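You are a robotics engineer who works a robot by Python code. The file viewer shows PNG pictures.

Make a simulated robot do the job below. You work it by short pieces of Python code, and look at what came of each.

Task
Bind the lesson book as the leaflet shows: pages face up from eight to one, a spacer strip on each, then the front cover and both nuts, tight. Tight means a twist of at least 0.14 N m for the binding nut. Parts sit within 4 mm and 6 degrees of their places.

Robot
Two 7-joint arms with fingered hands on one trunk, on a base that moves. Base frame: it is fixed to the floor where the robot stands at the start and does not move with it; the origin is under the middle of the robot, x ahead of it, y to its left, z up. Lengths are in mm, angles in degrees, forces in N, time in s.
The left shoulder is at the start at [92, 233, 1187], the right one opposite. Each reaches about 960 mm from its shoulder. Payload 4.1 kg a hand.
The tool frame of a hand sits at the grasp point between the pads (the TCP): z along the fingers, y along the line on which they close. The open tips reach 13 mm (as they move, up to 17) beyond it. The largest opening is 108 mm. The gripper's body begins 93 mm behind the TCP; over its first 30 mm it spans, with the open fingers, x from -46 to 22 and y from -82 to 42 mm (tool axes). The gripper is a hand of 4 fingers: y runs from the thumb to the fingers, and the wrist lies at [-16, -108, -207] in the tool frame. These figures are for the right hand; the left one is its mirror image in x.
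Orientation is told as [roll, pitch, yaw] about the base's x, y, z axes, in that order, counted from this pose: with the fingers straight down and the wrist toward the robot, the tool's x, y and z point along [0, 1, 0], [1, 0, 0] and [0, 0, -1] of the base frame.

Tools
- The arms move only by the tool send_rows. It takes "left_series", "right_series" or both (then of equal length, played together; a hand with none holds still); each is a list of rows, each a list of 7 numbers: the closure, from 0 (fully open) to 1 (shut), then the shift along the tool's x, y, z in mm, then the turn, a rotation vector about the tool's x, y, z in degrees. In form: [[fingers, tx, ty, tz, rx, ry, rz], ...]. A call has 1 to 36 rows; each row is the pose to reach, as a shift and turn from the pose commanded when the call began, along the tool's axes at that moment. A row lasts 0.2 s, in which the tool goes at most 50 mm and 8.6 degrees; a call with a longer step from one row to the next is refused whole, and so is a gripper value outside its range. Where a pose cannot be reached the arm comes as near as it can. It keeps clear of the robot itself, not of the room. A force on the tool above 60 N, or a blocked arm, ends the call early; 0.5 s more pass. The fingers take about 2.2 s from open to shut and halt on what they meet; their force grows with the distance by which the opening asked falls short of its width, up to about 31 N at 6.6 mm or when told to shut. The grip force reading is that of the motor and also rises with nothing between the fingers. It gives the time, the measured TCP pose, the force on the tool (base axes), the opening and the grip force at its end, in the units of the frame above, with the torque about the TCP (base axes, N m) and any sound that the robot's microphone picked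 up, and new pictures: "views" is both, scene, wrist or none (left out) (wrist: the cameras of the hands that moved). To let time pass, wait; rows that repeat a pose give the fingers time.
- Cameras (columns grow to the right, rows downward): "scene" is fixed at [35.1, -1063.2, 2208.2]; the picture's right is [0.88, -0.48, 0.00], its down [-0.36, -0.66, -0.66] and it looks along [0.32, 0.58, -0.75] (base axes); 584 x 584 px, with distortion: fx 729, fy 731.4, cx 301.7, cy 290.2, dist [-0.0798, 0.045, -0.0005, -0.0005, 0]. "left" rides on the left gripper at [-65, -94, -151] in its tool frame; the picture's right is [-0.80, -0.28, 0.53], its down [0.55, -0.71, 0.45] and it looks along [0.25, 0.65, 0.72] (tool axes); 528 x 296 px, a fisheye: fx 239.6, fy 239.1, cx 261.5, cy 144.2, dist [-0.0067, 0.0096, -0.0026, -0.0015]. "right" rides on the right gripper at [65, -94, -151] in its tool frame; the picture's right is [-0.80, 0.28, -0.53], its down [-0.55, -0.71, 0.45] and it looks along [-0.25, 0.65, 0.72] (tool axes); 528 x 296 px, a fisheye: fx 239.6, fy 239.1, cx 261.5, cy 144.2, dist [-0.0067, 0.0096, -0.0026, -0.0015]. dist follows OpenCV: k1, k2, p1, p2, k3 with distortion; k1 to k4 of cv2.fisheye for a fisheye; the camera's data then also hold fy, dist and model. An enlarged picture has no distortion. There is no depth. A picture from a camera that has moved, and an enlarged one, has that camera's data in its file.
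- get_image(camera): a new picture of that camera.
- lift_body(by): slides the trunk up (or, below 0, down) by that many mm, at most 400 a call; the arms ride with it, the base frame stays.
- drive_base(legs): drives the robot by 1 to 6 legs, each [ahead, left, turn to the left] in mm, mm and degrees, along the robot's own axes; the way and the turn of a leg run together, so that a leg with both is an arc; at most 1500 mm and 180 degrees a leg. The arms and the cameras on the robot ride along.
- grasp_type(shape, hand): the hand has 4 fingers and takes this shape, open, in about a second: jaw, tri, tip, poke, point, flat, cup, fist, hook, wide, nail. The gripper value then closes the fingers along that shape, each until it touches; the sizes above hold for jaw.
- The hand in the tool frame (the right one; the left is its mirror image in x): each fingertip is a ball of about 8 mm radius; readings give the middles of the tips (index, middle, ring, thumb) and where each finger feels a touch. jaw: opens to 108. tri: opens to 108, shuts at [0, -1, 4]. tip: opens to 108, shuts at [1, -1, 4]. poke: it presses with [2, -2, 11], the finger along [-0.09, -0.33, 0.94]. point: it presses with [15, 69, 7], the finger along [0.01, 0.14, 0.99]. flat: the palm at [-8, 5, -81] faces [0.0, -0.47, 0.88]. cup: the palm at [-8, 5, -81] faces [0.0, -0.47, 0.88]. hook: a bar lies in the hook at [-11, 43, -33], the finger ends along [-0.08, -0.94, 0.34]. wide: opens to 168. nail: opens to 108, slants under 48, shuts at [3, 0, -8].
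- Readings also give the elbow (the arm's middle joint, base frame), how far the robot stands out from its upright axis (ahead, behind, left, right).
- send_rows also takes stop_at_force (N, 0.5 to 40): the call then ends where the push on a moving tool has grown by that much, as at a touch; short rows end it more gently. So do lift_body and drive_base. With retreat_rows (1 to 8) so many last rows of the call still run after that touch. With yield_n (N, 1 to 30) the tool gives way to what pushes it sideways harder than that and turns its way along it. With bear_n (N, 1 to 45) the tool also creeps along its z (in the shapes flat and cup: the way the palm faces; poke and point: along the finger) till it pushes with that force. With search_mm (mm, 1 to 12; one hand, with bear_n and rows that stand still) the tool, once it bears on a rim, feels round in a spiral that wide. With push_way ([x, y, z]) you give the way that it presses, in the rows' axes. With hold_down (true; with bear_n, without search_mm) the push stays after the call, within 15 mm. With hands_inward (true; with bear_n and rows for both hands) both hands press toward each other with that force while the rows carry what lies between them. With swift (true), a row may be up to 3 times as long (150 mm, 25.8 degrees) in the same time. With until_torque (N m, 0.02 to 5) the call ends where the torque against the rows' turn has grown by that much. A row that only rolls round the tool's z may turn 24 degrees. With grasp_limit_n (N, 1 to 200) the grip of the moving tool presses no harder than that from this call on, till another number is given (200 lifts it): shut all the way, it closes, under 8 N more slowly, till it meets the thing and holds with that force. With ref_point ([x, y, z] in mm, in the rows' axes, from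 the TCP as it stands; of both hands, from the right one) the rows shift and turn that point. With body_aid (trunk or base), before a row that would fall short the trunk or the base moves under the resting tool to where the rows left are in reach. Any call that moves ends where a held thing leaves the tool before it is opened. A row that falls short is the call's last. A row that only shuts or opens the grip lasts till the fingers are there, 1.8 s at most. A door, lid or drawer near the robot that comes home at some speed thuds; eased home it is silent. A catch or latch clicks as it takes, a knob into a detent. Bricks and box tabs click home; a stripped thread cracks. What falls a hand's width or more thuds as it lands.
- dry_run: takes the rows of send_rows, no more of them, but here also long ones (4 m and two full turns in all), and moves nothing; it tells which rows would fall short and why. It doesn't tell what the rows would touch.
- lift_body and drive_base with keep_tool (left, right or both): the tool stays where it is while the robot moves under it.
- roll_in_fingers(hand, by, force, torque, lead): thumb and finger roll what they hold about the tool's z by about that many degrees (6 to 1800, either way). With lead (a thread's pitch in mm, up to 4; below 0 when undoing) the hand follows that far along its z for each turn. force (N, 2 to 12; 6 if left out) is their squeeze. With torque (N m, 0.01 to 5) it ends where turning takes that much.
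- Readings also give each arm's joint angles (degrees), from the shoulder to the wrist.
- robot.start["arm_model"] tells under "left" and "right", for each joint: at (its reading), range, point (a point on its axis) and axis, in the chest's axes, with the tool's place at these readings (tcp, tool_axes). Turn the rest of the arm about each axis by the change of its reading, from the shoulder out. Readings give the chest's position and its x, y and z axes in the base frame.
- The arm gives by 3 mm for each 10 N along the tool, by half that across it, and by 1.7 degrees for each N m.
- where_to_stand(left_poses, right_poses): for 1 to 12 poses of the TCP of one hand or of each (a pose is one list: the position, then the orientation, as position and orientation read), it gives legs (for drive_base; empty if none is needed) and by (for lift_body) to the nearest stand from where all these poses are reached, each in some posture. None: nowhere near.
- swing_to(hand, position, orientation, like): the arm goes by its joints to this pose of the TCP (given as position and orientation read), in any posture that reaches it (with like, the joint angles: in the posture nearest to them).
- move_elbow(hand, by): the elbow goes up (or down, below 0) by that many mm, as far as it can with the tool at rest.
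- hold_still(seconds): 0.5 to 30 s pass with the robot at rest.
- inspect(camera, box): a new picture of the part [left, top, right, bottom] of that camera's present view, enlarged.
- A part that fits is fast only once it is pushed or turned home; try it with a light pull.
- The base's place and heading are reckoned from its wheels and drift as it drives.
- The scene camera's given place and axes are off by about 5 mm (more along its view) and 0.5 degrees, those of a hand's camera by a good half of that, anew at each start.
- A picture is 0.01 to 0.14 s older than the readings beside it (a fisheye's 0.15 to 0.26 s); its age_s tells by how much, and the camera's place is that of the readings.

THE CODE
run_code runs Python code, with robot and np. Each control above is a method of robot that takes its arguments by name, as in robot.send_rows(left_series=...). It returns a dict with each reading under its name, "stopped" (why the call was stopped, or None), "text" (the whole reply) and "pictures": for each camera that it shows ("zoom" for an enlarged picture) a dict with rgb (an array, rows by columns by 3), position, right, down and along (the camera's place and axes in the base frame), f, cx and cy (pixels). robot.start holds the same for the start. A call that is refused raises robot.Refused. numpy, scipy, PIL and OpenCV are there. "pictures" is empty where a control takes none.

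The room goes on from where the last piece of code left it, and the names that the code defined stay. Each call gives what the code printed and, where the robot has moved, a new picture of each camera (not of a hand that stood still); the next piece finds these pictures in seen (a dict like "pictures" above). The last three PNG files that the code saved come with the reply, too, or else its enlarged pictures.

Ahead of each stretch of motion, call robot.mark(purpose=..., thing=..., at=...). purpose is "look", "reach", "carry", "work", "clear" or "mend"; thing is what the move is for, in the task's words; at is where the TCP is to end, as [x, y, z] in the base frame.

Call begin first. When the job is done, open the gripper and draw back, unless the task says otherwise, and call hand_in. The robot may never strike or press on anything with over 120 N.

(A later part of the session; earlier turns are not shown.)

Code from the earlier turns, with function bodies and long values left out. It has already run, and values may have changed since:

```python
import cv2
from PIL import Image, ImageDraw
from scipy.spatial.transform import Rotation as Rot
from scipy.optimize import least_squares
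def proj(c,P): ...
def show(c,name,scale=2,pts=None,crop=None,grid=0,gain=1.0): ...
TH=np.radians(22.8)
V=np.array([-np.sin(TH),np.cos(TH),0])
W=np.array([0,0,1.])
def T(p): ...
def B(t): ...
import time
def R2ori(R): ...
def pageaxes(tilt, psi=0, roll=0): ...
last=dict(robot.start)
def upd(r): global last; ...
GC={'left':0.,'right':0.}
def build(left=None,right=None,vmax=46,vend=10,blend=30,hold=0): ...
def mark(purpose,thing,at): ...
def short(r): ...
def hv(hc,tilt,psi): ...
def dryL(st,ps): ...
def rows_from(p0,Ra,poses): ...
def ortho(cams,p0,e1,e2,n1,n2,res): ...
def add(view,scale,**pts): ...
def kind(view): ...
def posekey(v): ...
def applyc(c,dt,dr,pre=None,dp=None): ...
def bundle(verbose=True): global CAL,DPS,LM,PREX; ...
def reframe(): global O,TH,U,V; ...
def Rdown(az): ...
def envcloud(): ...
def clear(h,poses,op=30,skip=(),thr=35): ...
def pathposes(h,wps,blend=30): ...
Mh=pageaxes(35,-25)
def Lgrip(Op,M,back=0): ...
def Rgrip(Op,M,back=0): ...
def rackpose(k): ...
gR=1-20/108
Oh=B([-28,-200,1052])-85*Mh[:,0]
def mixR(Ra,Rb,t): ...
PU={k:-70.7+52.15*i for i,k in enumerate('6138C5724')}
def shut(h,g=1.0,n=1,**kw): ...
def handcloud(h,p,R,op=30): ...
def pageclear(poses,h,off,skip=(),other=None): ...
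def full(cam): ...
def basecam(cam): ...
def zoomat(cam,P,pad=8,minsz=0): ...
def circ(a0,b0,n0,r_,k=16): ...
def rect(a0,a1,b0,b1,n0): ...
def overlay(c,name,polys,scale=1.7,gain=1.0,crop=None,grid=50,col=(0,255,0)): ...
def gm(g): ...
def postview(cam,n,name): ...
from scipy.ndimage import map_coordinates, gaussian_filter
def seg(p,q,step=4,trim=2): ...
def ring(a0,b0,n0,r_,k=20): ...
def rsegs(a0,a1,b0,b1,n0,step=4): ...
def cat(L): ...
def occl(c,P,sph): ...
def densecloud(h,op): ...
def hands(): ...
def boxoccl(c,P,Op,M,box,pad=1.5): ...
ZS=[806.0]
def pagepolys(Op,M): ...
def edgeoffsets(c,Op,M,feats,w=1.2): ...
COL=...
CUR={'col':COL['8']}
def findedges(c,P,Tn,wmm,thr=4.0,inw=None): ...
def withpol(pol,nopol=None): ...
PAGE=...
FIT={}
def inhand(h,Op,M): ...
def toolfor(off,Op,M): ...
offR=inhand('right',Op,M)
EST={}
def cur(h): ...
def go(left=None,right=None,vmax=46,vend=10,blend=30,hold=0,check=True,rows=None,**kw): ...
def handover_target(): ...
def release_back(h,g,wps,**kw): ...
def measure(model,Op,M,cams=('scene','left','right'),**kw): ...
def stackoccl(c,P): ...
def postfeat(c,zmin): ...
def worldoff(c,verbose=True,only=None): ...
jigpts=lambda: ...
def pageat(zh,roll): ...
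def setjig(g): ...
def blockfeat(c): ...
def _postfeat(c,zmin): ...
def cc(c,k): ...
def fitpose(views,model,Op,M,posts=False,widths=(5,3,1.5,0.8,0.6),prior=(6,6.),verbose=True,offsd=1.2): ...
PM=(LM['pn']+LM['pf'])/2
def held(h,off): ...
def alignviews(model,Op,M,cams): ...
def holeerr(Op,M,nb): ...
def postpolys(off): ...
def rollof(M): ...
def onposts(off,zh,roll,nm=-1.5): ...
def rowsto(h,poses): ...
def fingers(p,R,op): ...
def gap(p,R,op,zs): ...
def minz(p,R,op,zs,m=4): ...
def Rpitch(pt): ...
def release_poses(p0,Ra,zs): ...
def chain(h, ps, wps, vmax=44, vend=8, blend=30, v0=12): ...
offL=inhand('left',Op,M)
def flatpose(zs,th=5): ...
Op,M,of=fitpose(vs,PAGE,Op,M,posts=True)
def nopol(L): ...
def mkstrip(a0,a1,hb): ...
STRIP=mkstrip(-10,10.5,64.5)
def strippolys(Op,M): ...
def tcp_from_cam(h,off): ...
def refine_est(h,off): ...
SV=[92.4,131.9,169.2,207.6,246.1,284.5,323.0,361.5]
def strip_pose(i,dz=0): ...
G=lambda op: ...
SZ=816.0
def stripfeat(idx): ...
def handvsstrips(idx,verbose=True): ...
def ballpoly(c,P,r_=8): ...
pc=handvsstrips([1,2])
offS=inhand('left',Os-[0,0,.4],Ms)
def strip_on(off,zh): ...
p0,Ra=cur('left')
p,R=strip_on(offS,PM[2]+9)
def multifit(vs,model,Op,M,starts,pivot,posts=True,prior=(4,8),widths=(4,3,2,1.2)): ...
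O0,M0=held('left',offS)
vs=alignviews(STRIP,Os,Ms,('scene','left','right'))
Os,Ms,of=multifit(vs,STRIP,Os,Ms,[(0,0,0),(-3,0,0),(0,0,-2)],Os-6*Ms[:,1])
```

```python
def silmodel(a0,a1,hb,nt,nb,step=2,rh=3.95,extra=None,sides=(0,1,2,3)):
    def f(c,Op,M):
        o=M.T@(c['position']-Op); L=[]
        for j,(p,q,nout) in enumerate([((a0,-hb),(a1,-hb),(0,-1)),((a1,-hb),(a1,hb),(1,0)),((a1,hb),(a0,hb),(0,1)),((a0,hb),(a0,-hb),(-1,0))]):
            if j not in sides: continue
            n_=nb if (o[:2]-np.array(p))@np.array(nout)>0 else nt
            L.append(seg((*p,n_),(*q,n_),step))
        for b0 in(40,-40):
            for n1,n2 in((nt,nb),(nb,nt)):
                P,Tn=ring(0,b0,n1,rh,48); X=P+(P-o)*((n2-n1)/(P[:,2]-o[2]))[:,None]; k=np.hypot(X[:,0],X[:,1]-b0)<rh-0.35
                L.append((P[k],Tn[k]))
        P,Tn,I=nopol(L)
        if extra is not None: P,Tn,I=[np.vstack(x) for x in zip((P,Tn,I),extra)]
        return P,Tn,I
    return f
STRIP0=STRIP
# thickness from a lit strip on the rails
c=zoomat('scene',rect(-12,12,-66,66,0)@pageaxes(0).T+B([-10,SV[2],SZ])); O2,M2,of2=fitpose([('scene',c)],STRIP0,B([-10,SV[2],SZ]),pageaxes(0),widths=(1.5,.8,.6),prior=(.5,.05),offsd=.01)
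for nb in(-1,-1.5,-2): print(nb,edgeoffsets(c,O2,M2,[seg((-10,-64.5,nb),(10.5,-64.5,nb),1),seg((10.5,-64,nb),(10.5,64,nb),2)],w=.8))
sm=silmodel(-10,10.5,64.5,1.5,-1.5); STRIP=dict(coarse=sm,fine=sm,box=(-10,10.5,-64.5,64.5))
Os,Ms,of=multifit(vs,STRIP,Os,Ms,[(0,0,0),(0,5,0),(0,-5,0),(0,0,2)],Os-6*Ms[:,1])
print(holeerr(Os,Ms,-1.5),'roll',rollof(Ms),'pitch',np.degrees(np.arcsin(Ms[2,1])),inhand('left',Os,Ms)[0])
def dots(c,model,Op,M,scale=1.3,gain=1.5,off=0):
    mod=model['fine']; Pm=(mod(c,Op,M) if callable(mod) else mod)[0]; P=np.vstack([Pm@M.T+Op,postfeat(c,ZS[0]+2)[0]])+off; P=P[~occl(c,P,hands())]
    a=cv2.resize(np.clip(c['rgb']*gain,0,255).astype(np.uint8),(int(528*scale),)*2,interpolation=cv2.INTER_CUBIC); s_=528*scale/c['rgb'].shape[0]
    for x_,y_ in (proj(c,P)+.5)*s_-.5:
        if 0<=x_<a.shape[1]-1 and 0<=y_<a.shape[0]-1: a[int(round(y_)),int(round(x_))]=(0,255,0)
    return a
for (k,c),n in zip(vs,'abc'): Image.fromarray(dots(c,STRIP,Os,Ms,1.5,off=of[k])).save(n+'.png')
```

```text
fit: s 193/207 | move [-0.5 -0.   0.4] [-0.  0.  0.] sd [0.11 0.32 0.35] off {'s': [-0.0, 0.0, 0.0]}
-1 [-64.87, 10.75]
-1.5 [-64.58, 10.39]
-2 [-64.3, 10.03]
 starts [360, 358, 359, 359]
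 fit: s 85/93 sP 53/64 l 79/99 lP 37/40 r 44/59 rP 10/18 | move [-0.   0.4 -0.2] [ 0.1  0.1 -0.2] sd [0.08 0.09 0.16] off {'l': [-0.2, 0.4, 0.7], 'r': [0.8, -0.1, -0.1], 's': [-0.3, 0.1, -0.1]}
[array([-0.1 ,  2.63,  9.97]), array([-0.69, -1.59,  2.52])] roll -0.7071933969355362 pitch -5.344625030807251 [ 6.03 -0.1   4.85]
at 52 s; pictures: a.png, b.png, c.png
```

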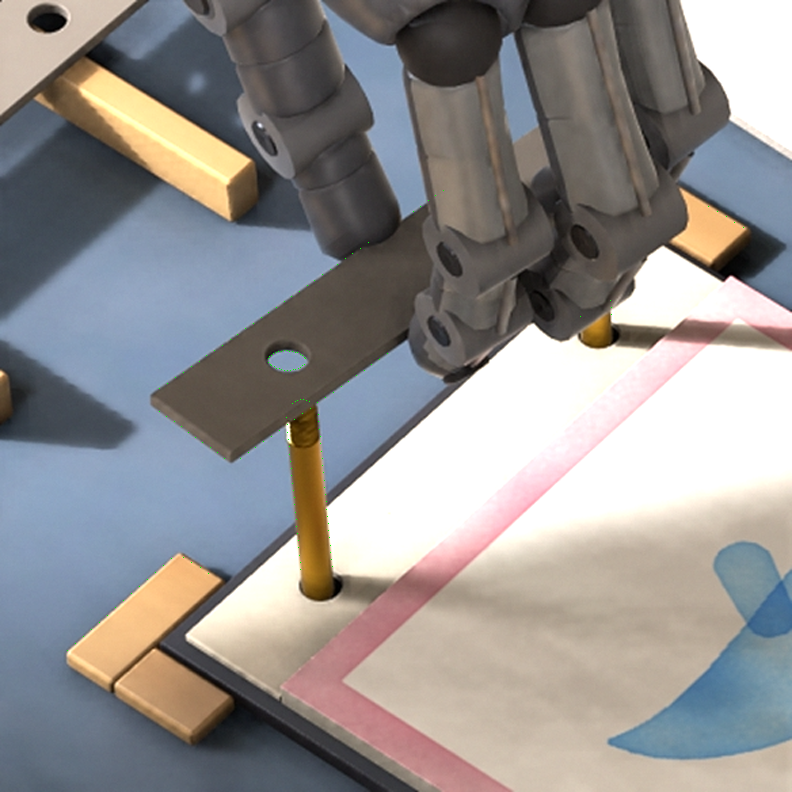

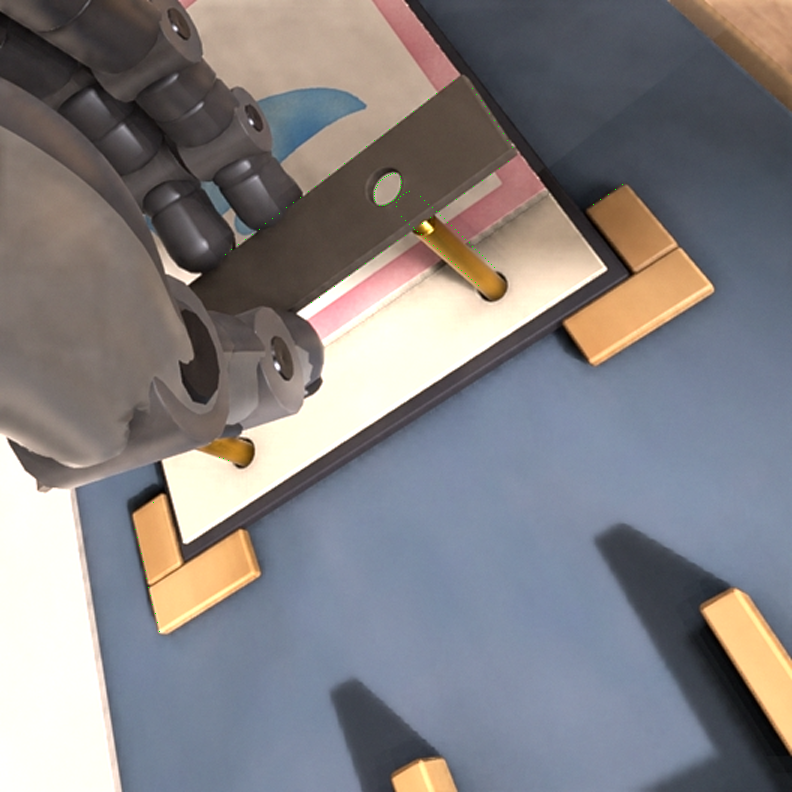

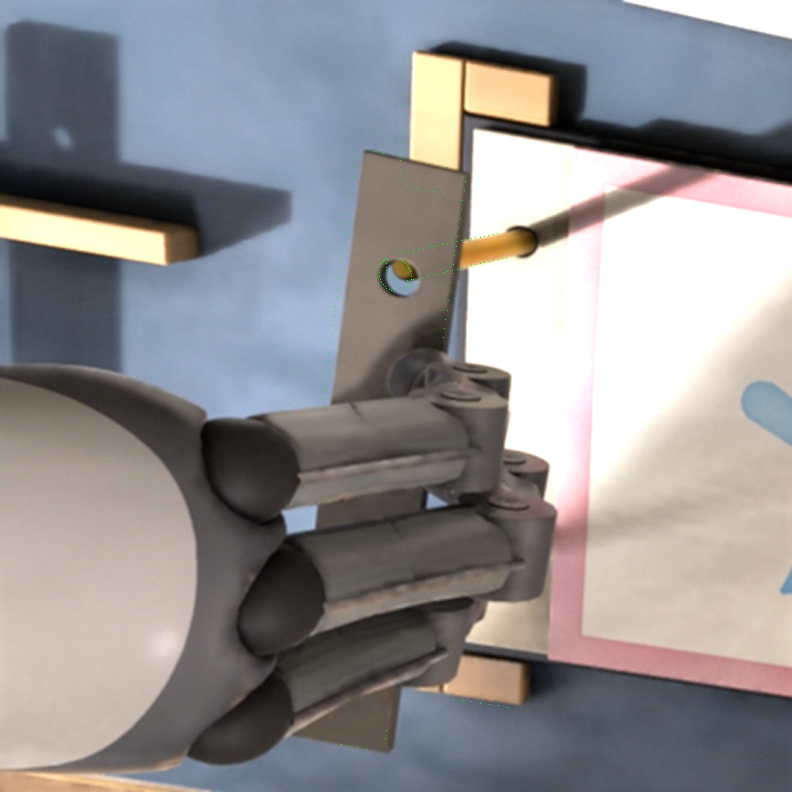

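```python
def fitpose(views,model,Op,M,posts=False,widths=(5,3,1.5,0.8,0.6),prior=(6,6.),verbose=True,offsd=1.2,off0=None):
    cams=sorted({k for k,c in views}); x=np.zeros(6+6*len(cams)); sph=hands(); O0,M0=Op.copy(),M.copy()
    for i,k in enumerate(cams):
        if off0 and k in off0: x[6+6*i:9+6*i]=off0[k]
    pose=lambda x:(O0+x[:3],Rot.from_rotvec(x[3:6]/100).as_matrix()@M0)
    def mv(P,x,j): return P+x[j:j+3]+np.cross(x[j+3:j+6]/100,P-O0)
    sig=np.concatenate([[0.15 if (k=='scene' and posts) else offsd]*3+[(0.06 if k=='scene' else 0.15)*1.745]*3 for k in cams])
    for w in widths:
        Op,M=pose(x); data=[]
        for k,c in views:
            j=6+6*cams.index(k)
            mod=model['coarse'] if w>2 else model['fine']; Pm,Tm,Im=mod(c,Op,M) if callable(mod) else mod
            P=mv(Pm@M.T+Op,x,j); ok,e,nr,ppm=findedges(c,P,Tm@M.T,w,inw=Im@M.T,thr=3); ok&=~occl(c,P,sph)
            data.append((k,c,j,0,Pm[ok],e[ok],nr[ok],ppm[ok]))
            if posts:
                Pw,Tw=postfeat(c,ZS[0]+2); ok,e,nr,ppm=findedges(c,mv(Pw,x,j),Tw,min(w,1.5 if off0 else 2.6)); ok&=~occl(c,Pw,sph)&~boxoccl(c,Pw,Op,M,model['box'])
                data.append((k,c,j,1,Pw[ok],e[ok],nr[ok],ppm[ok]))
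        def res(x,parts=False):
            Op,M=pose(x); out=[(((proj(c,mv(P if wd else P@M.T+Op,x,j))-e)*nr).sum(1)/ppm) if len(P) else np.zeros(0) for k,c,j,wd,P,e,nr,ppm in data]
            if parts: return out
            o=np.concatenate([o_/(max(0.15,(min(w,1.5) if dd[3] and off0 else w)/5)) for o_,dd in zip(out,data)])
            return np.r_[np.sign(o)*np.sqrt(np.log1p(o*o))*0.6,x[:3]/prior[0],x[3:6]/(prior[1]*1.745),x[6:]/sig]
        s=least_squares(res,x,max_nfev=25); x=s.x
    Op,M=pose(x); cov=np.linalg.inv(s.jac.T@s.jac); parts=res(x,True)
    FIT.update(good=sum((np.abs(o)<0.3).sum() for o in parts),n=sum(len(o) for o in parts),sd=np.sqrt(np.diag(cov))[:3],worst=min([(np.abs(o)<0.3).mean() for o,dd in zip(parts,data) if len(o)>15 and not dd[3]] or [0]))
    if verbose:
        print(' fit:',' '.join('%s%s %d/%d'%(dd[0][0],'P' if dd[3] else '',(np.abs(o)<0.3).sum(),len(o)) for dd,o in zip(data,parts)),'| move',np.round(M.T@(Op-O0),1),np.round(M.T@x[3:6]/1.745,1),'sd',np.round(FIT['sd'],2),'off',{k[0]:np.round(x[6+6*i:9+6*i],1).tolist() for i,k in enumerate(cams)})
    return Op,M,{k:x[6+6*i:9+6*i] for i,k in enumerate(cams)}
def register(vs,model,Op,M):
    # best camera shift that puts the jig's edges on picture edges (grid search across the view)
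    out={'scene':np.zeros(3)}; sph=hands()
    for k in('left','right'):
        cs=[c for kk,c in vs if kk==k]
        if not cs: continue
        c=cs[0]; Pw,Tw=postfeat(c,ZS[0]+2); vis=~occl(c,Pw,sph)&~boxoccl(c,Pw,Op,M,model['box'],pad=5); Pw,Tw=Pw[vis],Tw[vis]
        if len(Pw)<8: out[k]=np.zeros(3); continue
        findedges(c,Pw,Tw,1); v=PM-c['position']; v/=np.linalg.norm(v); e1=np.cross(v,W); e1/=np.linalg.norm(e1); e2=np.cross(v,e1)
        uv=proj(c,Pw); t=proj(c,Pw+Tw*.3)-uv; t/=np.linalg.norm(t,axis=1)[:,None]; nr=np.c_[-t[:,1],t[:,0]]; best=(-1,0)
        smp=lambda X:np.stack([map_coordinates(c['sm'][...,j],[X[:,1],X[:,0]],order=1,mode='nearest') for j in range(3)],-1)
        for a in np.arange(-4.2,4.3,.35):
            for b in np.arange(-4.2,4.3,.35):
                X=proj(c,Pw+a*e1+b*e2); sc=np.minimum(np.linalg.norm(smp(X+nr*.8)-smp(X-nr*.8),axis=1),45).mean()*np.exp(-(a*a+b*b)/200)
                if sc>best[0]: best=(sc,a*e1+b*e2)
        out[k]=best[1]
    return out
def multifit(vs,model,Op,M,starts,pivot,posts=True,prior=(4,8),widths=(4,3,2,1.2)):
    res_=[]; off0=register(vs,model,Op,M) if posts else None
    for rv in starts:
        Q=Rot.from_rotvec(M@np.radians(rv)).as_matrix(); O1,M1,of=fitpose(vs,model,pivot+Q@(Op-pivot),Q@M,posts=posts,widths=widths,prior=prior,verbose=False,off0=off0); res_.append((FIT['good'],O1,M1,of))
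    print(' starts',[int(x[0]) for x in res_]); _,O1,M1,of=max(res_,key=lambda x:x[0])
    return fitpose(vs,model,O1,M1,posts=posts,widths=(1.5,1.0,.7,.6),prior=prior,off0=of)
t0=time.time(); Os,Ms,of=multifit(vs,STRIP,*held('left',offS),[(0,0,0),(-5,0,-3),(-10,0,-3)],Os-6*Ms[:,1]); print(time.time()-t0)
print(holeerr(Os,Ms,-1.5),'roll',rollof(Ms),'pitch',np.degrees(np.arcsin(Ms[2,1])),inhand('left',Os,Ms)[0])
Image.fromarray(np.hstack([dots(c,STRIP,Os,Ms,1.25,off=of[k]) for k,c in vs])).save('a.png')
O1,M1,_=fitpose(vs[:2],STRIP,Os,Ms,posts=True,widths=(1.5,1,.7,.6),off0=of); print('without right',holeerr(O1,M1,-1.5))
```

```text
starts [370, 371, 371]
 fit: s 86/94 sP 49/62 l 86/96 lP 47/54 r 83/96 rP 28/37 | move [-0.2  0.1 -0.3] [-0.2 -0.2  0. ] sd [0.08 0.09 0.16] off {'l': [1.3, 0.0, -1.5], 'r': [1.7, -1.1, -1.0], 's': [-0.2, 0.0, -0.0]}
9.339182376861572
[array([-0.77,  2.29, 10.6 ]), array([-1.37, -1.59,  2.9 ])] roll -0.15897946466203317 pitch -5.522300276817936 [5.38 0.12 4.36]
 fit: s 86/95 sP 49/64 l 86/96 lP 47/54 | move [ 0.2  0.  -0.3] [-0.2  0.2 -0.2] sd [0.08 0.11 0.16] off {'l': [1.3, 0.1, -1.4], 's': [-0.3, 0.1, 0.0]}
without right [array([-0.75,  2.29, 10.5 ]), array([-1.39, -1.89,  2.48])]
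at 52 s; pictures: a.png
```

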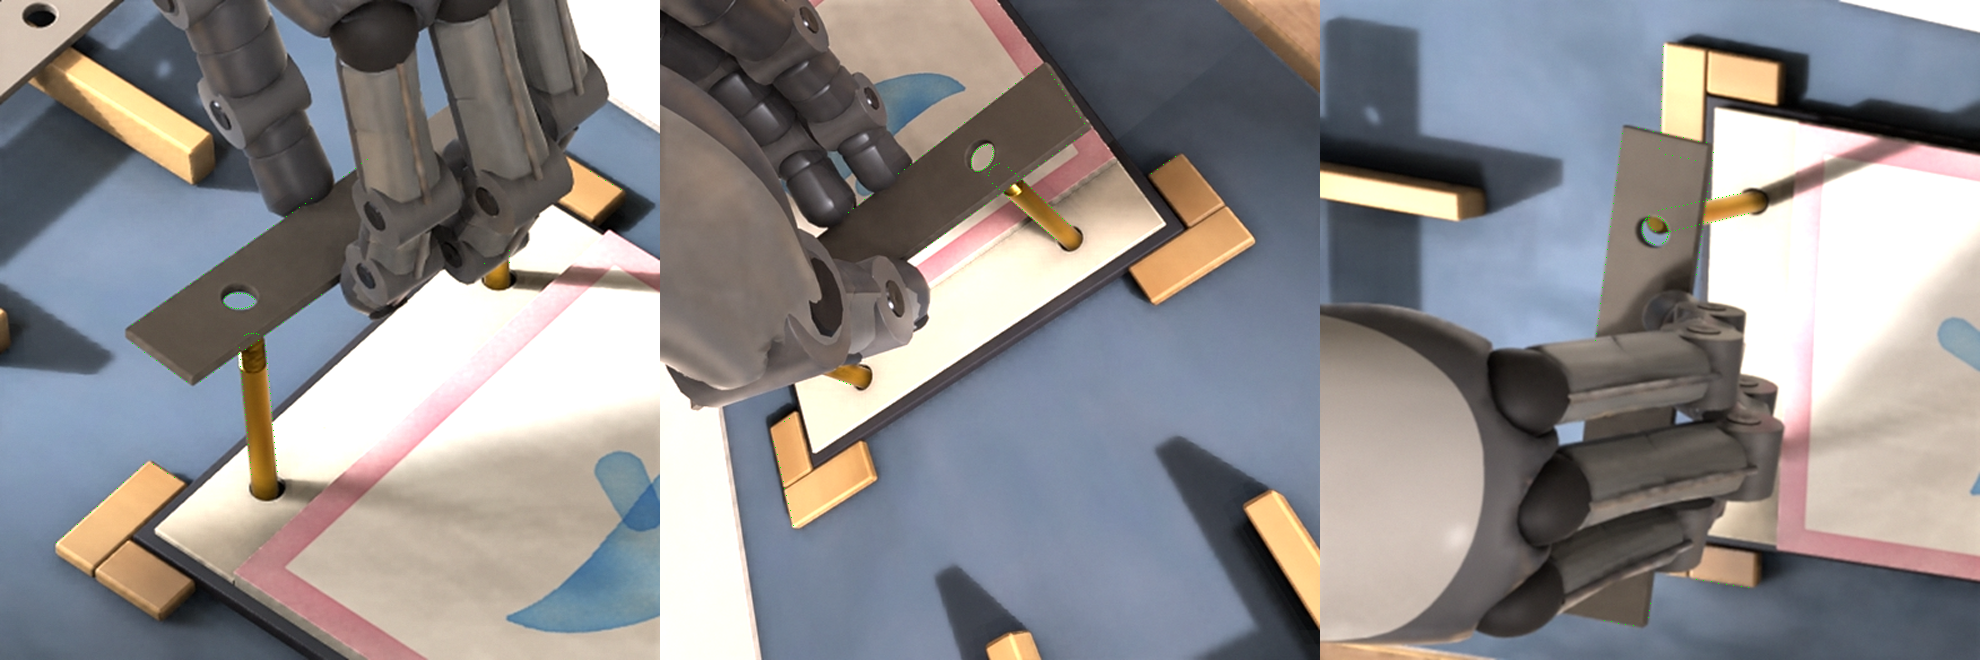

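```python
offS=inhand('left',Os,Ms); p,R=strip_on(offS,PM[2]+1.5+3.5); p0,Ra=cur('left')
mark('carry','spacer strip',p)
r=go(rows=rowsto('left',[(1,(p0+p)/2+W*1.2,mixR(Ra,R,.6)),(1,p,R),(1,p,R),(1,p,R)]))
def strip_align(starts=((0,0,0),),cams=('scene','left','right'),pic=True):
    global Os,Ms,offS,of,vs
    O0,M0=held('left',offS); vs=alignviews(STRIP,O0,M0,cams)
    Os,Ms,of=multifit(vs,STRIP,O0,M0,starts,O0-6*M0[:,1]); offS=inhand('left',Os,Ms); e=holeerr(Os,Ms,-1.5)
    print(e,'roll %.1f pitch %.1f'%(rollof(Ms),np.degrees(np.arcsin(Ms[2,1]))),np.round(offS[0],1))
    if pic: Image.fromarray(np.hstack([dots(c,STRIP,Os,Ms,1.0,off=of[k],gain=1.3) for k,c in vs])).save('a.png')
    return e
e=strip_align()
```

```text
t 52.6 rows 4 stopped None ['left_touch: [[-8.0, 11.5, 4.1], [9.5, 10.4, 6.2], -, [0.0, -10.3, 4.3]]']
left T [ -4.2   3.2 868.2] ori [5.6, -2.6, -68.1] F [-0.1, -1.0, -0.1] tq [0.01, 0.01, 0.01] open 16.5 grip 4.8 q [ 26  40 -36 114  72 -72 -44]
 starts [353]
 fit: s 86/93 sP 35/50 l 79/93 lP 34/51 r 89/93 rP 28/40 | move [ 0.  0. -0.] [-0.1 -0.  -0. ] sd [0.08 0.09 0.16] off {'l': [1.1, 0.9, -0.4], 'r': [0.1, -0.5, -1.2], 's': [-0.1, 0.0, -0.0]}
[array([0.76, 0.55, 3.7 ]), array([0.62, 0.36, 3.61])] roll -0.7 pitch -0.1 [5.8 0.1 4.3]
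at 53 s; pictures: scene, left, a.png
```

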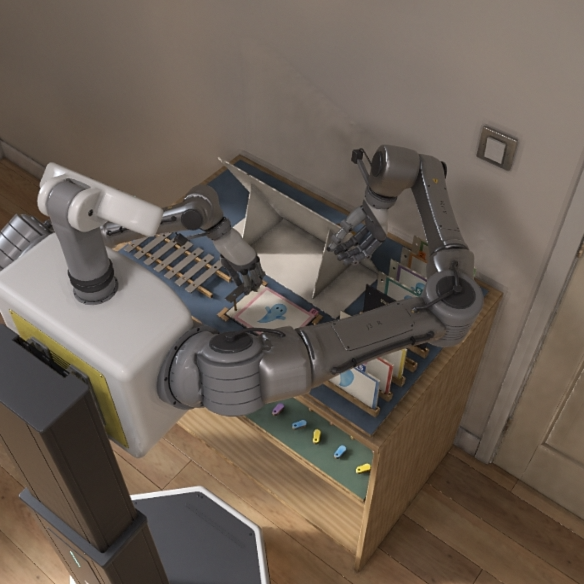

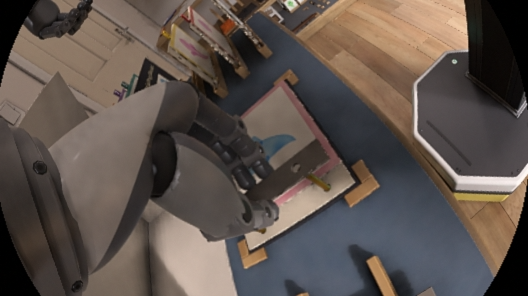

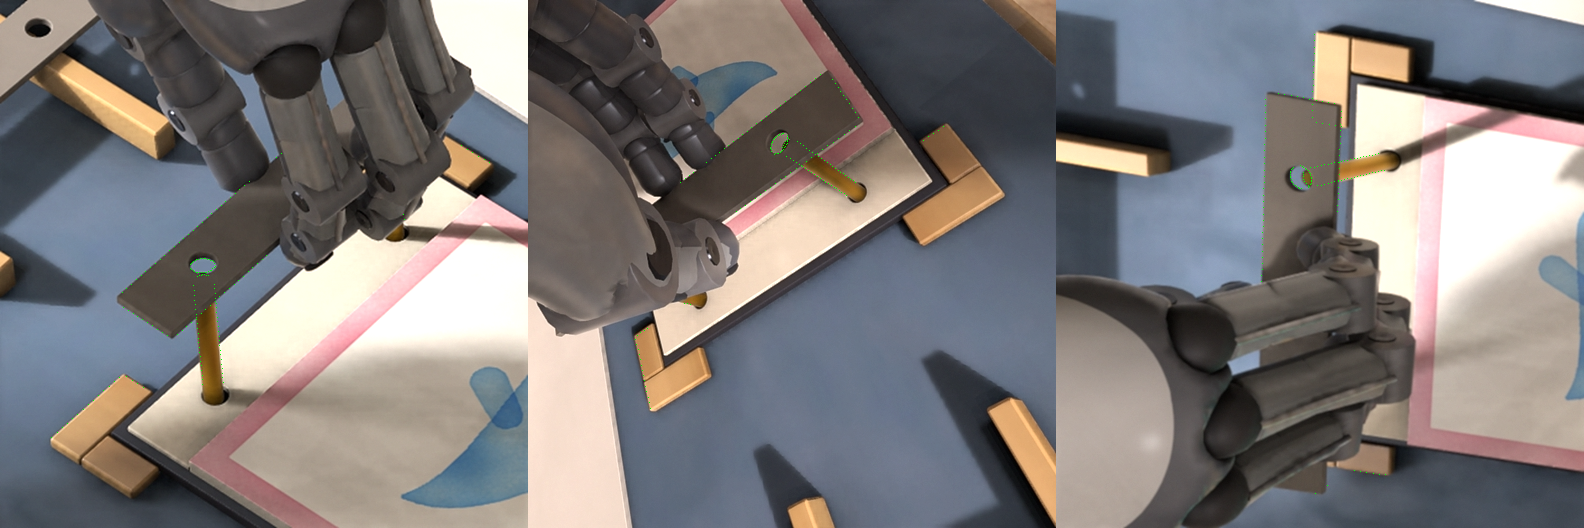

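```python
def strip_down():
    zend=ZS[0]+10.8; z0=PM[2]+1.5+2.2; zs=[z0,z0-2.5,z0-5,z0-8.5]
    z=zs[-1]
    while z-zend>0.1: z=max(zend,z-min(11,max(3,(z-zend)*.55))); zs.append(z)
    ps=[(1,)+strip_on(offS,z) for z in zs]; mark('carry','spacer strip',ps[-1][1])
    return go(rows=rowsto('left',ps+[ps[-1]]),views='both')
r=strip_down()
def jigpic(cams=('scene','left','right'),name='a.png',gain=1.2):
    P=[B([-70,25,805]),B([70,25,805]),B([70,-40,862]),B([-70,-40,862]),B([-70,-40,805])]
    show(np.hstack([cv2.resize(zoomat(k,P,pad=2)['rgb'],(528,528)) for k in cams]),name,1,gain=gain)
jigpic()
```

```text
t 55.0 rows 10 stopped None ['left_touch: [[-7.5, 10.6, 3.9], [8.8, 10.4, 6.4], -, [0.1, -10.3, 4.0]]']
left T [ -4.9   0.8 825.7] ori [5.7, -3.4, -68.2] F [0.1, 1.0, -0.4] tq [0.01, -0.01, 0.05] open 17.0 grip 5.0 q [ 24  38 -38 109  71 -68 -49]
at 55 s; pictures: scene, left, a.png
```

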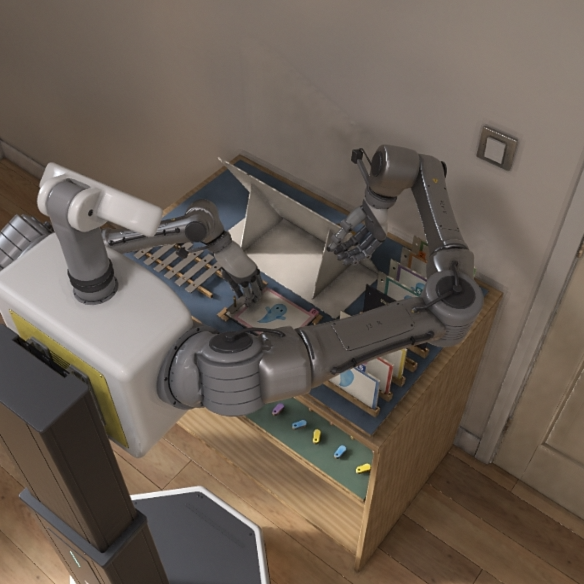

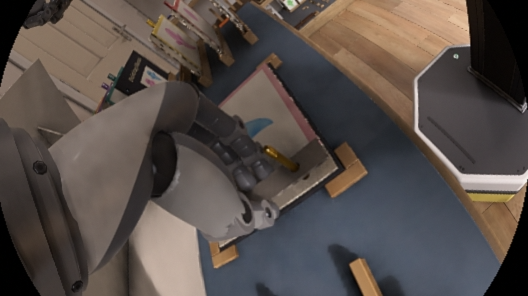

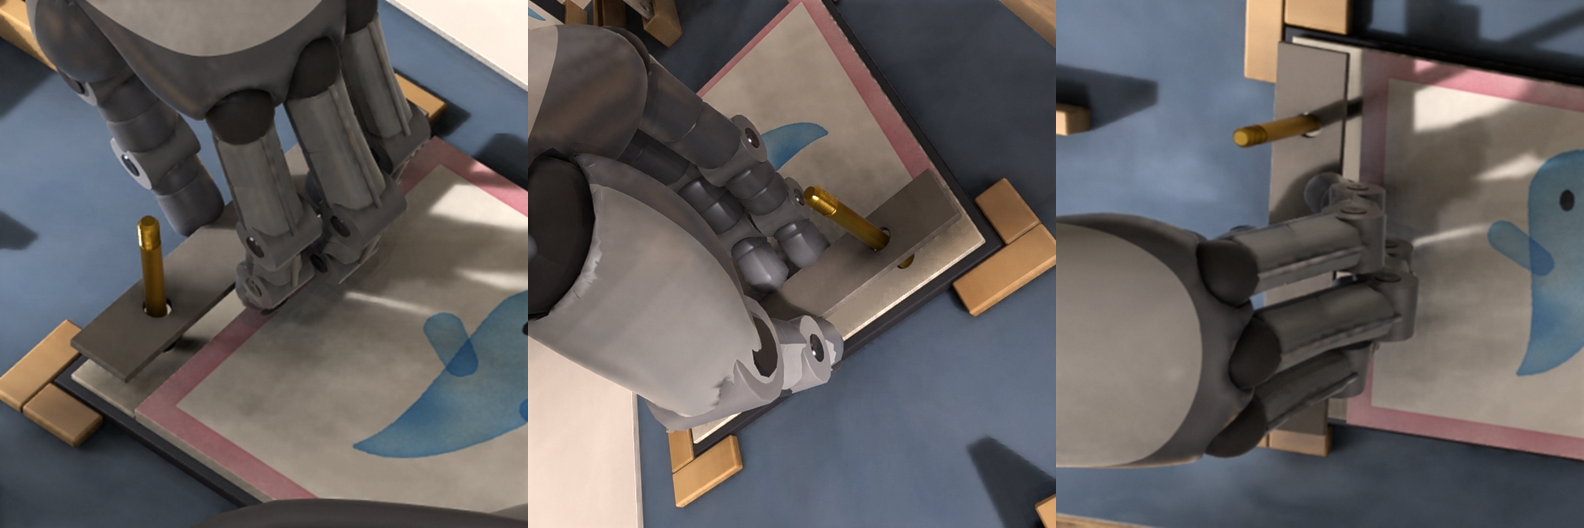

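```python
def left_home_wps():
    p0,Ra=cur('left'); pH,RH=Lgrip(Oh,Mh)
    return [(G(30),np.array([p0[0],p0[1],900.]),Ra),(G(30),B([-45,-90,985]),mixR(Ra,RH,.45)),(G(30),pH,RH)]
def right_pick_wps(k):
    p,R=Rgrip(*rackpose(k)); p0,Ra=cur('right'); t=T(p)
    w=[]
    if t[0]>110: w.append((gR,B([min(t[0],130),-345,1090]),mixR(Ra,R,.7)))
    return w+[(gR,p+W*(120 if t[0]>110 else 110),R),(gR,p+W*50,R),(gR,p,R)]
GONE=['8']
def let_go_and_fetch(k):
    wl=left_home_wps(); wr=right_pick_wps(k); skip=tuple('p'+x for x in GONE)
    print(clear('left',pathposes('left',wl),op=30,skip=skip+('table','strips')),clear('right',pathposes('right',wr,20),op=20,skip=skip+('p'+k,)))
    GC['left']=G(30); rows=build(wl,wr,vmax=46,vend=6,blend=20)
    rows['left_series']=[[G(30),0,0,0,0,0,0]]*2+rows['left_series']; rows['right_series']=rows['right_series']+[rows['right_series'][-1]]*2
    mark('reach','page '+k if k!='C' else 'front cover',wr[-1][1])
    return go(rows=rows,views='both')
r=let_go_and_fetch('7'); jigpic(('scene',))
```

```text
{'p6': 26, 'posts': 21} {'p5': 16, 'p2': 4}
t 61.1 rows 26 stopped None []
left T [ -83.4 -220.4 1024.1] ori [-179.6, 55.1, -0.8] F [-0.2, -0.3, 0.7] tq [0.0, 0.0, 0.02] open 26.6 grip 0.1 q [  53   18 -114  113  -49  -95  -71]
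right T [ 244.  -359.5  919.7] ori [-0.2, 0.3, 23.6] F [-0.4, 0.1, 0.3] tq [-0.02, 0.01, -0.02] open 18.3 grip 0.0 q [  63   49  -66   71 -126   52 -134]
at 61 s; pictures: scene, right, left, a.png
```

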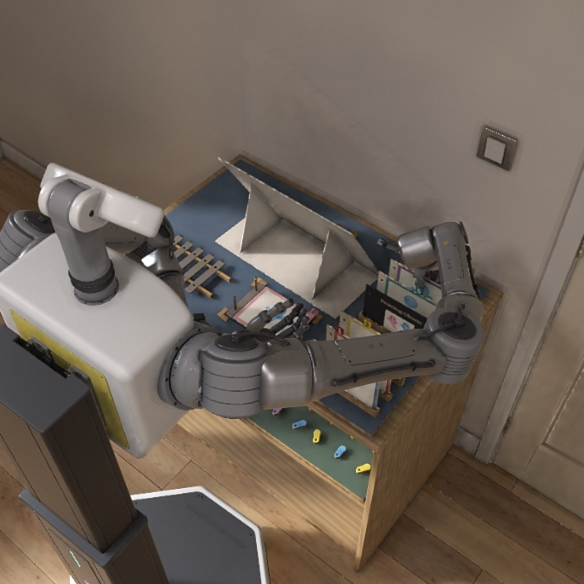

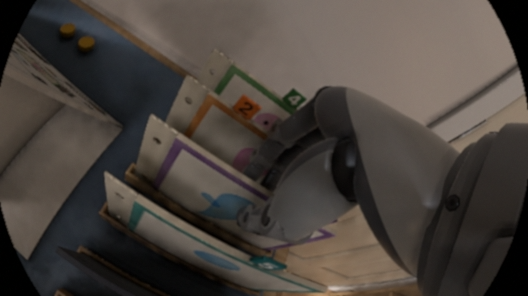

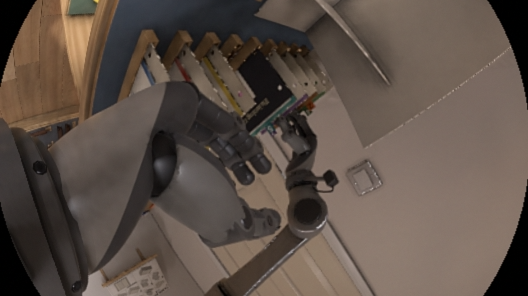

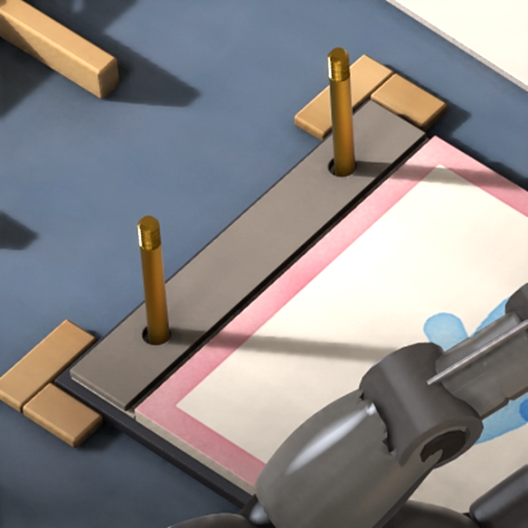

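```python
offR0=(offR[0].copy(),offR[1].copy())
def fetch_to_left(k,model=None):
    global Op,M,of,vs,offR
    name='page '+k if k!='C' else 'front cover'; CUR['col']=COL.get(k); model=model or PAGE
    r=shut('right',grasp_limit_n=200)
    if not r.get('right_touch'): raise RuntimeError('no touch')
    GONE.append(k); p0,Ra=cur('right'); Ot,Mt=handover_target(); p,R=toolfor(offR0,Ot,Mt); t=T(p0)
    front=[x for x in PU if x not in GONE and PU[x]<PU[k]]; up=165 if front else 75
    wr=[(1,p0+W*up,Ra)]
    if t[0]>120: wr.append((1,B([110,-335,1105]),mixR(Ra,R,.35)))
    if t[0]<20: wr.append((1,B([25,-315,1085]),mixR(Ra,R,.35)))
    wr+=[(1,p+62*Mt[:,1],R),(1,p+25*Mt[:,1],R),(1,p,R)]
    pp=pathposes('right',wr,25); skip=tuple('p'+x for x in GONE)
    cl=pageclear(pp[:-5],'right',offR0,skip=skip+('table',),other=handcloud('left',*cur('left'),28)); print(cl,clear('right',pp[8:],op=5,skip=skip))
    if min(cl.values(),default=99)<5: raise RuntimeError('tight')
    mark('carry',name,p)
    r=go(right=wr,vmax=44,vend=6,blend=25,hold=1,views='both')
    Op,M,of,vs=measure(model,*held('right',offR0),widths=(8,5,3,1.5,.8,.6)); offR=inhand('right',Op,M)
    pL,RLc=cur('left'); q=M.T@(pL-Op); print('left TCP in page',np.round(q,1)); return q
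q=fetch_to_left('7')
```

```text
t 62.6 None ['right_touch: [[9.6, 2.0, 3.8], [-11.8, 2.0, 4.1], [-27.7, 1.6, 0.6], [1.6, -2.3, 4.2]]']
right T [ 243.8 -359.7  919.6] ori [-0.3, 0.2, 23.8] F [-0.2, 0.5, 0.1] tq [-0.04, -0.02, 0.09] open 0.0 grip 31.7 q [  63   49  -66   71 -126   52 -134]
[[10.0, 6.4, 4.3], [-10.5, 7.4, 3.9], [-28.3, 7.5, 1.0], [0.0, -8.5, 3.9]]
{'panel': 32, 'pC': 37, 'p5': 28, 'hand': 42} {}
t 66.7 rows 18 stopped None ['right_touch: [[8.6, 4.1, 3.9], [-8.0, 2.5, 3.4], [-26.9, 1.9, 0.0], [1.7, -2.3, 2.8]]']
right T [  13.1 -217.5 1077.7] ori [4.6, 53.2, 1.3] F [0.5, -1.5, -1.0] tq [0.0, -0.01, 0.03] open 0.0 grip 31.7 q [  70   48  -61   85  -81   94 -102]
 fit: s 181/193 l 147/167 r 151/166 | move [-3.9  0.4 -3.2] [ 1.5  0.3 -1.8] sd [0.7  0.7  0.71] off {'l': [0.8, 1.1, -0.5], 'r': [0.4, 0.5, -0.4], 's': [-1.0, -1.4, 0.8]}
left TCP in page [133.7 -47.    4.2]
at 67 s; pictures: scene, right, 320_zoom.png, 321_zoom.png, 322_zoom.png
```

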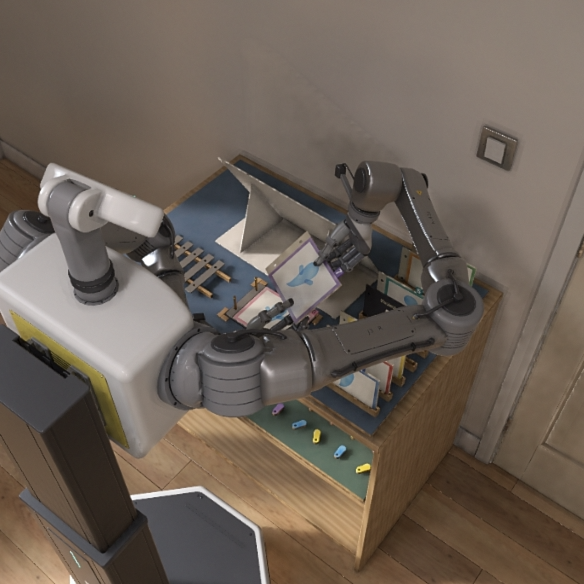

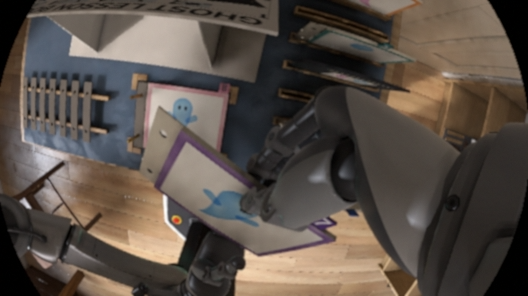

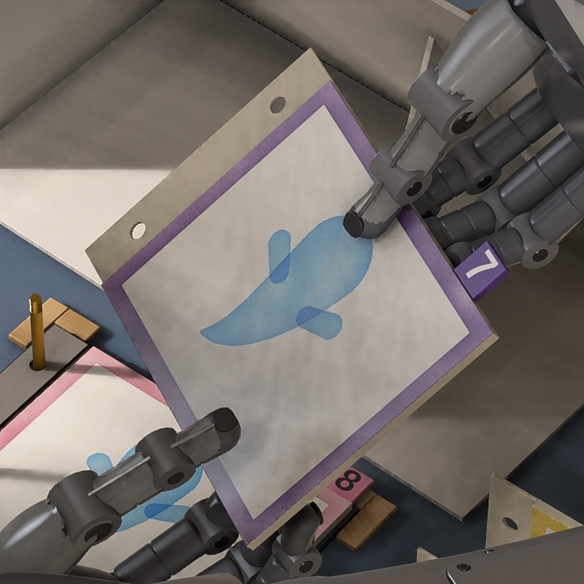

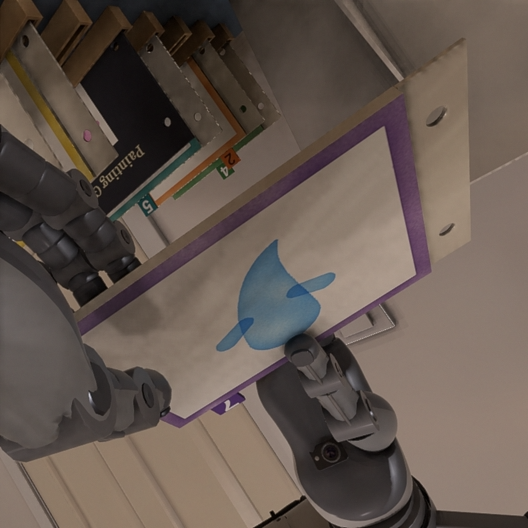

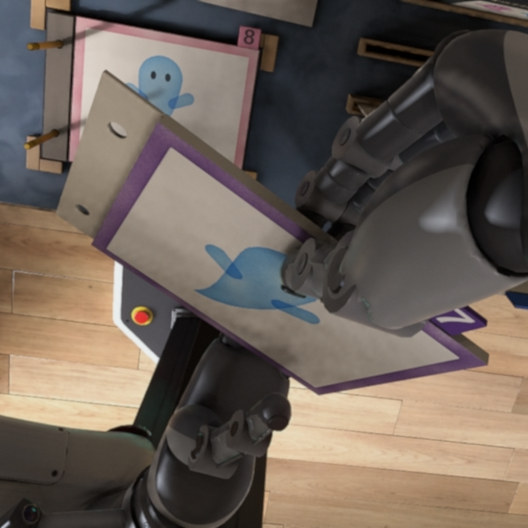

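```python
def pass_over(k,model=None):
    global Op,M,of,vs,offL
    name='page '+k if k!='C' else 'front cover'; model=model or PAGE
    mark('reach',name,cur('left')[0]); r=shut('left',grasp_limit_n=200)
    if not r.get('left_touch'): raise RuntimeError('no touch')
    p,R=cur('right'); mark('clear',name,p+45*M[:,1])
    r=release_back('right',gR,[(gR,p+45*M[:,1],R)])
    pL,RLc=cur('left'); Q=Rot.from_rotvec(M@np.radians([0,-2.5,-1])).as_matrix()
    Op,M,of,vs=measure(model,pL+Q@(Op-pL),Q@M,widths=(9,6,4,3,1.5,.8,.6)); offL=inhand('left',Op,M)
    print('in left',np.round(offL[0],1),np.round(np.degrees(Rot.from_matrix(np.array([[1,0,0],[0,0,1],[0,-1,0.]])@offL[1]).as_rotvec()),1))
    if FIT['worst']<0.6: raise RuntimeError('poor fit')
def page_above(k,roll=9,dz=10,model=None):
    name='page '+k if k!='C' else 'front cover'
    p,R=onposts(offL,PM[2]+dz,roll); wl=[(1,p+[0,0,45]-10*V,mixR(cur('left')[1],R,.85)),(1,p+[0,0,12],R),(1,p,R)]
    mark('carry',name,p); go(left=wl,vmax=38,vend=5,blend=20,hold=2,views='both'); return page_align(model)
def page_align(model=None):
    global Op,M,of,vs,offL
    model=model or PAGE; O0,M0=held('left',offL); vs=alignviews(model,O0,M0,('scene','left','right'))
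    Op,M,of=multifit(vs,model,O0,M0,[(0,0,0)],O0,prior=(4,4),widths=(5,3,2,1.2)); offL=inhand('left',Op,M); e=holeerr(Op,M,model.get('nm',-1.5))
    print(e,'roll %.1f pitch %.1f'%(rollof(M),np.degrees(np.arcsin(M[2,1]))))
    Image.fromarray(np.hstack([dots(c,model,Op,M,1.0,off=of[k],gain=1.2) for k,c in vs[::2]])).save('a.png'); return e
pass_over('7'); e=page_above('7')
```

```text
t 68.4 None ['left_touch: [[-8.3, 4.1, 4.6], [9.7, 1.9, 3.8], [26.9, 1.0, 0.1], [-0.6, -2.4, 3.3]]', 'right_touch: [[9.7, 3.7, 4.1], [-8.0, 2.2, 3.6], [-26.3, 0.3, -0.3], [0.5, -2.4, 2.8]]']
left T [ -83.  -220.4 1024.5] ori [-179.6, 55.1, -0.8] F [2.0, 1.1, 0.4] tq [-0.01, 0.06, 0.06] open 0.0 grip 31.2 q [  54   18 -114  113  -48  -96  -71]
[[-7.6, 7.6, 5.1], [9.5, 6.5, 4.3], [27.5, 6.3, 0.3], [-1.2, -7.4, 3.4]]
t 70.7 rows 4 stopped None ['left_touch: [[-9.2, 4.4, 4.5], [8.4, 1.7, 4.1], [27.0, -0.1, 0.5], [-0.8, -1.7, 3.2]]']
right T [  44.3 -234.5 1105.7] ori [4.6, 53.4, 1.3] F [0.1, 0.2, -0.6] tq [-0.03, 0.01, 0.01] open 21.1 grip 0.0 q [  73   48  -60   78  -80   97 -108]
 fit: s 192/203 l 167/188 r 152/172 | move [ 1.  -0.7  1.4] [-0.6 -1.3  0. ] sd [0.69 0.7  0.71] off {'l': [0.8, 1.1, -0.2], 'r': [-0.0, 0.4, -1.0], 's': [-0.9, -1.5, 1.2]}
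in left [-129.2   15.6   53.2] [ 1.  -7.5 -2.9]
t 73.6 rows 12 stopped None ['left_touch: [[-9.1, 4.3, 4.4], [6.9, 2.2, 3.2], [27.0, -0.8, -0.2], [-0.7, -2.1, 3.2]]']
left T [ -44.2 -129.4  891.1] ori [52.8, 88.0, -100.6] F [0.2, 0.2, -0.9] tq [-0.05, 0.03, 0.0] open 0.0 grip 31.6 q [  41   20  -98  114  -14 -101  -72]
 starts [1055]
 fit: s 112/127 sP 34/36 s 188/201 sP 33/39 l 106/124 lP 46/52 l 172/191 lP 25/33 r 129/137 rP 9/9 r 195/205 rP 14/14 | move [-0.   0.1 -0.1] [ 0.  -0.  -0.1] sd [0.08 0.11 0.13] off {'l': [0.3, 1.1, -1.4], 'r': [-0.4, -0.4, -0.8], 's': [-0.1, -0.0, 0.1]}
[array([ 3.42, -0.85,  8.3 ]), array([ 3.28, -1.98,  8.74])] roll 9.8 pitch 0.3
at 74 s; pictures: scene, right, left, a.png
```

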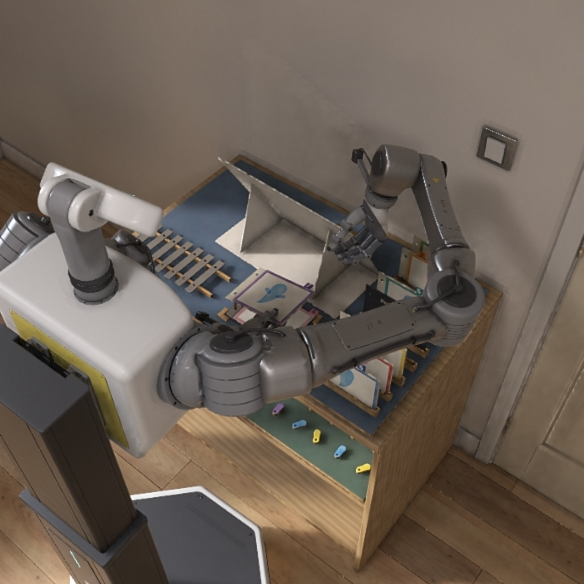

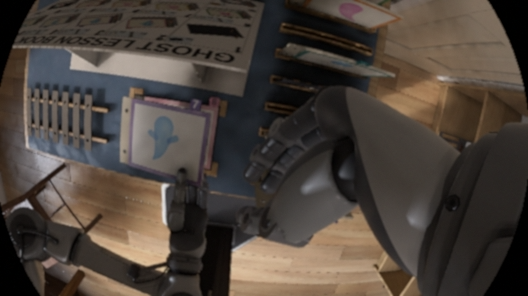

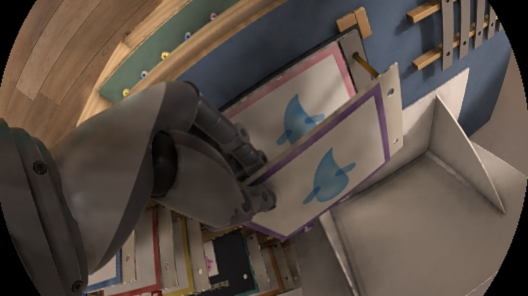

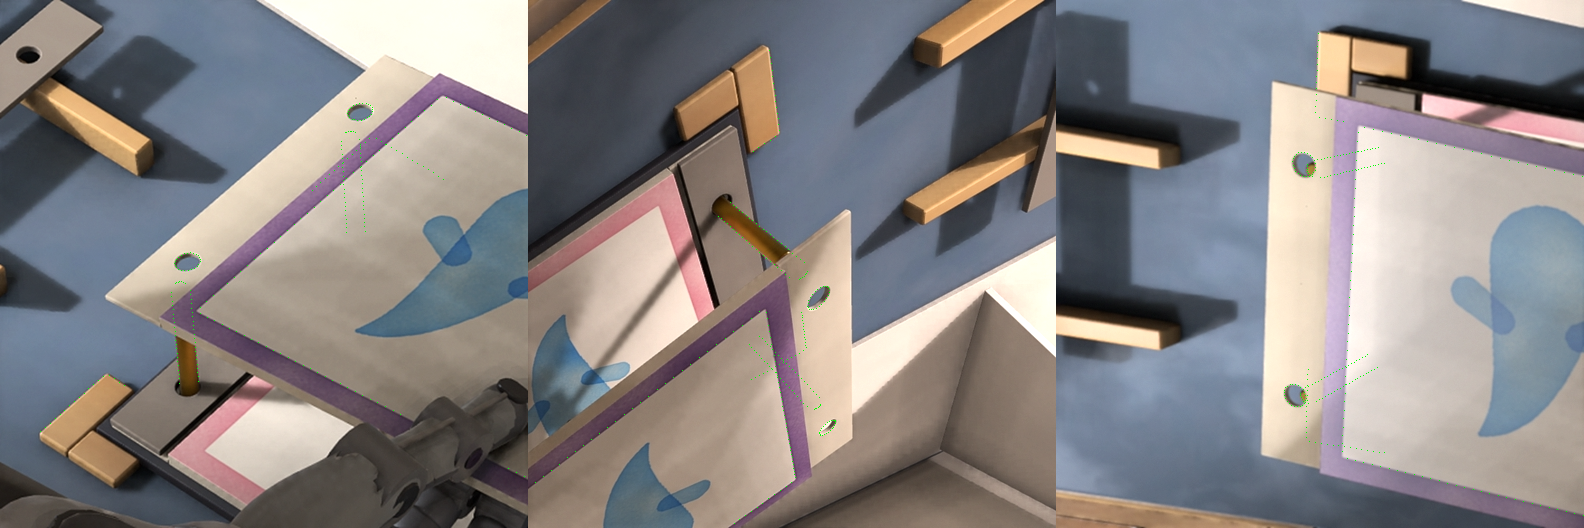

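```python
def page_down(k,rollend=15.5,nm=-1.5,model=None,zmin=None):
    name='page '+k if k!='C' else 'front cover'; ro=rollof(M); zh0=(Op+M[:,2]*nm)[2]
    p,R=onposts(offL,840,rollend,nm); zend=840+minz(p,R,22,ZS[0])+0.5-p[2]; zend=max(zend,zmin or ZS[0]+4)
    zs=[max(zh0-1.5,PM[2]+4.5),PM[2]+4.2,PM[2]+2.2,PM[2]-.5,PM[2]-3.5]; z=zs[-1]
    while z-zend>.1: z=max(zend,z-min(5,max(2.5,(z-zend)*.5))); zs.append(z)
    zr=PM[2]-3.5 if zend<PM[2]-20 else PM[2]+4
    ps=[(1,)+onposts(offL,z,np.interp(z,[zend,zr],[rollend,ro]),nm) for z in zs]
    print('zend %.1f'%zend,'gaps',np.round([gap(p,R,2,ZS[0]) for g,p,R in ps]))
    mark('carry',name,ps[-1][1]); r=go(rows=rowsto('left',ps+[ps[-1]]),stop_at_force=6,views='both'); return page_align(model)
e=page_down('7')
```

```text
zend 826.6 gaps [37. 34. 32. 30. 27. 25. 22. 20. 17. 15. 14. 13.]
t 76.7 rows 13 stopped None ['left_touch: [[-8.9, 4.3, 4.2], [9.3, 0.7, 3.7], [25.9, -1.1, -1.3], [-0.2, -1.9, 2.9]]']
left T [ -47.1 -125.1  862.1] ori [76.2, 82.6, -76.6] F [-0.7, -0.2, 0.0] tq [0.0, -0.01, 0.02] open 0.0 grip 31.3 q [ 38  22 -99 112 -18 -94 -66]
 starts [1349]
 fit: s 111/118 sP 86/97 s 184/194 sP 74/96 l 106/110 lP 87/100 l 177/182 lP 74/88 r 116/133 rP 75/110 r 173/197 rP 75/110 | move [ 0.1 -0.   0.1] [-0. -0. -0.] sd [0.03 0.03 0.06] off {'l': [-0.3, 0.0, -1.1], 'r': [-0.6, -0.5, -1.3], 's': [-0.2, 0.0, 0.1]}
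[array([  0.29,   0.38, -34.05]), array([  0.15,   0.19, -33.03])] roll 16.2 pitch 0.7
at 77 s; pictures: scene, left, a.png
```

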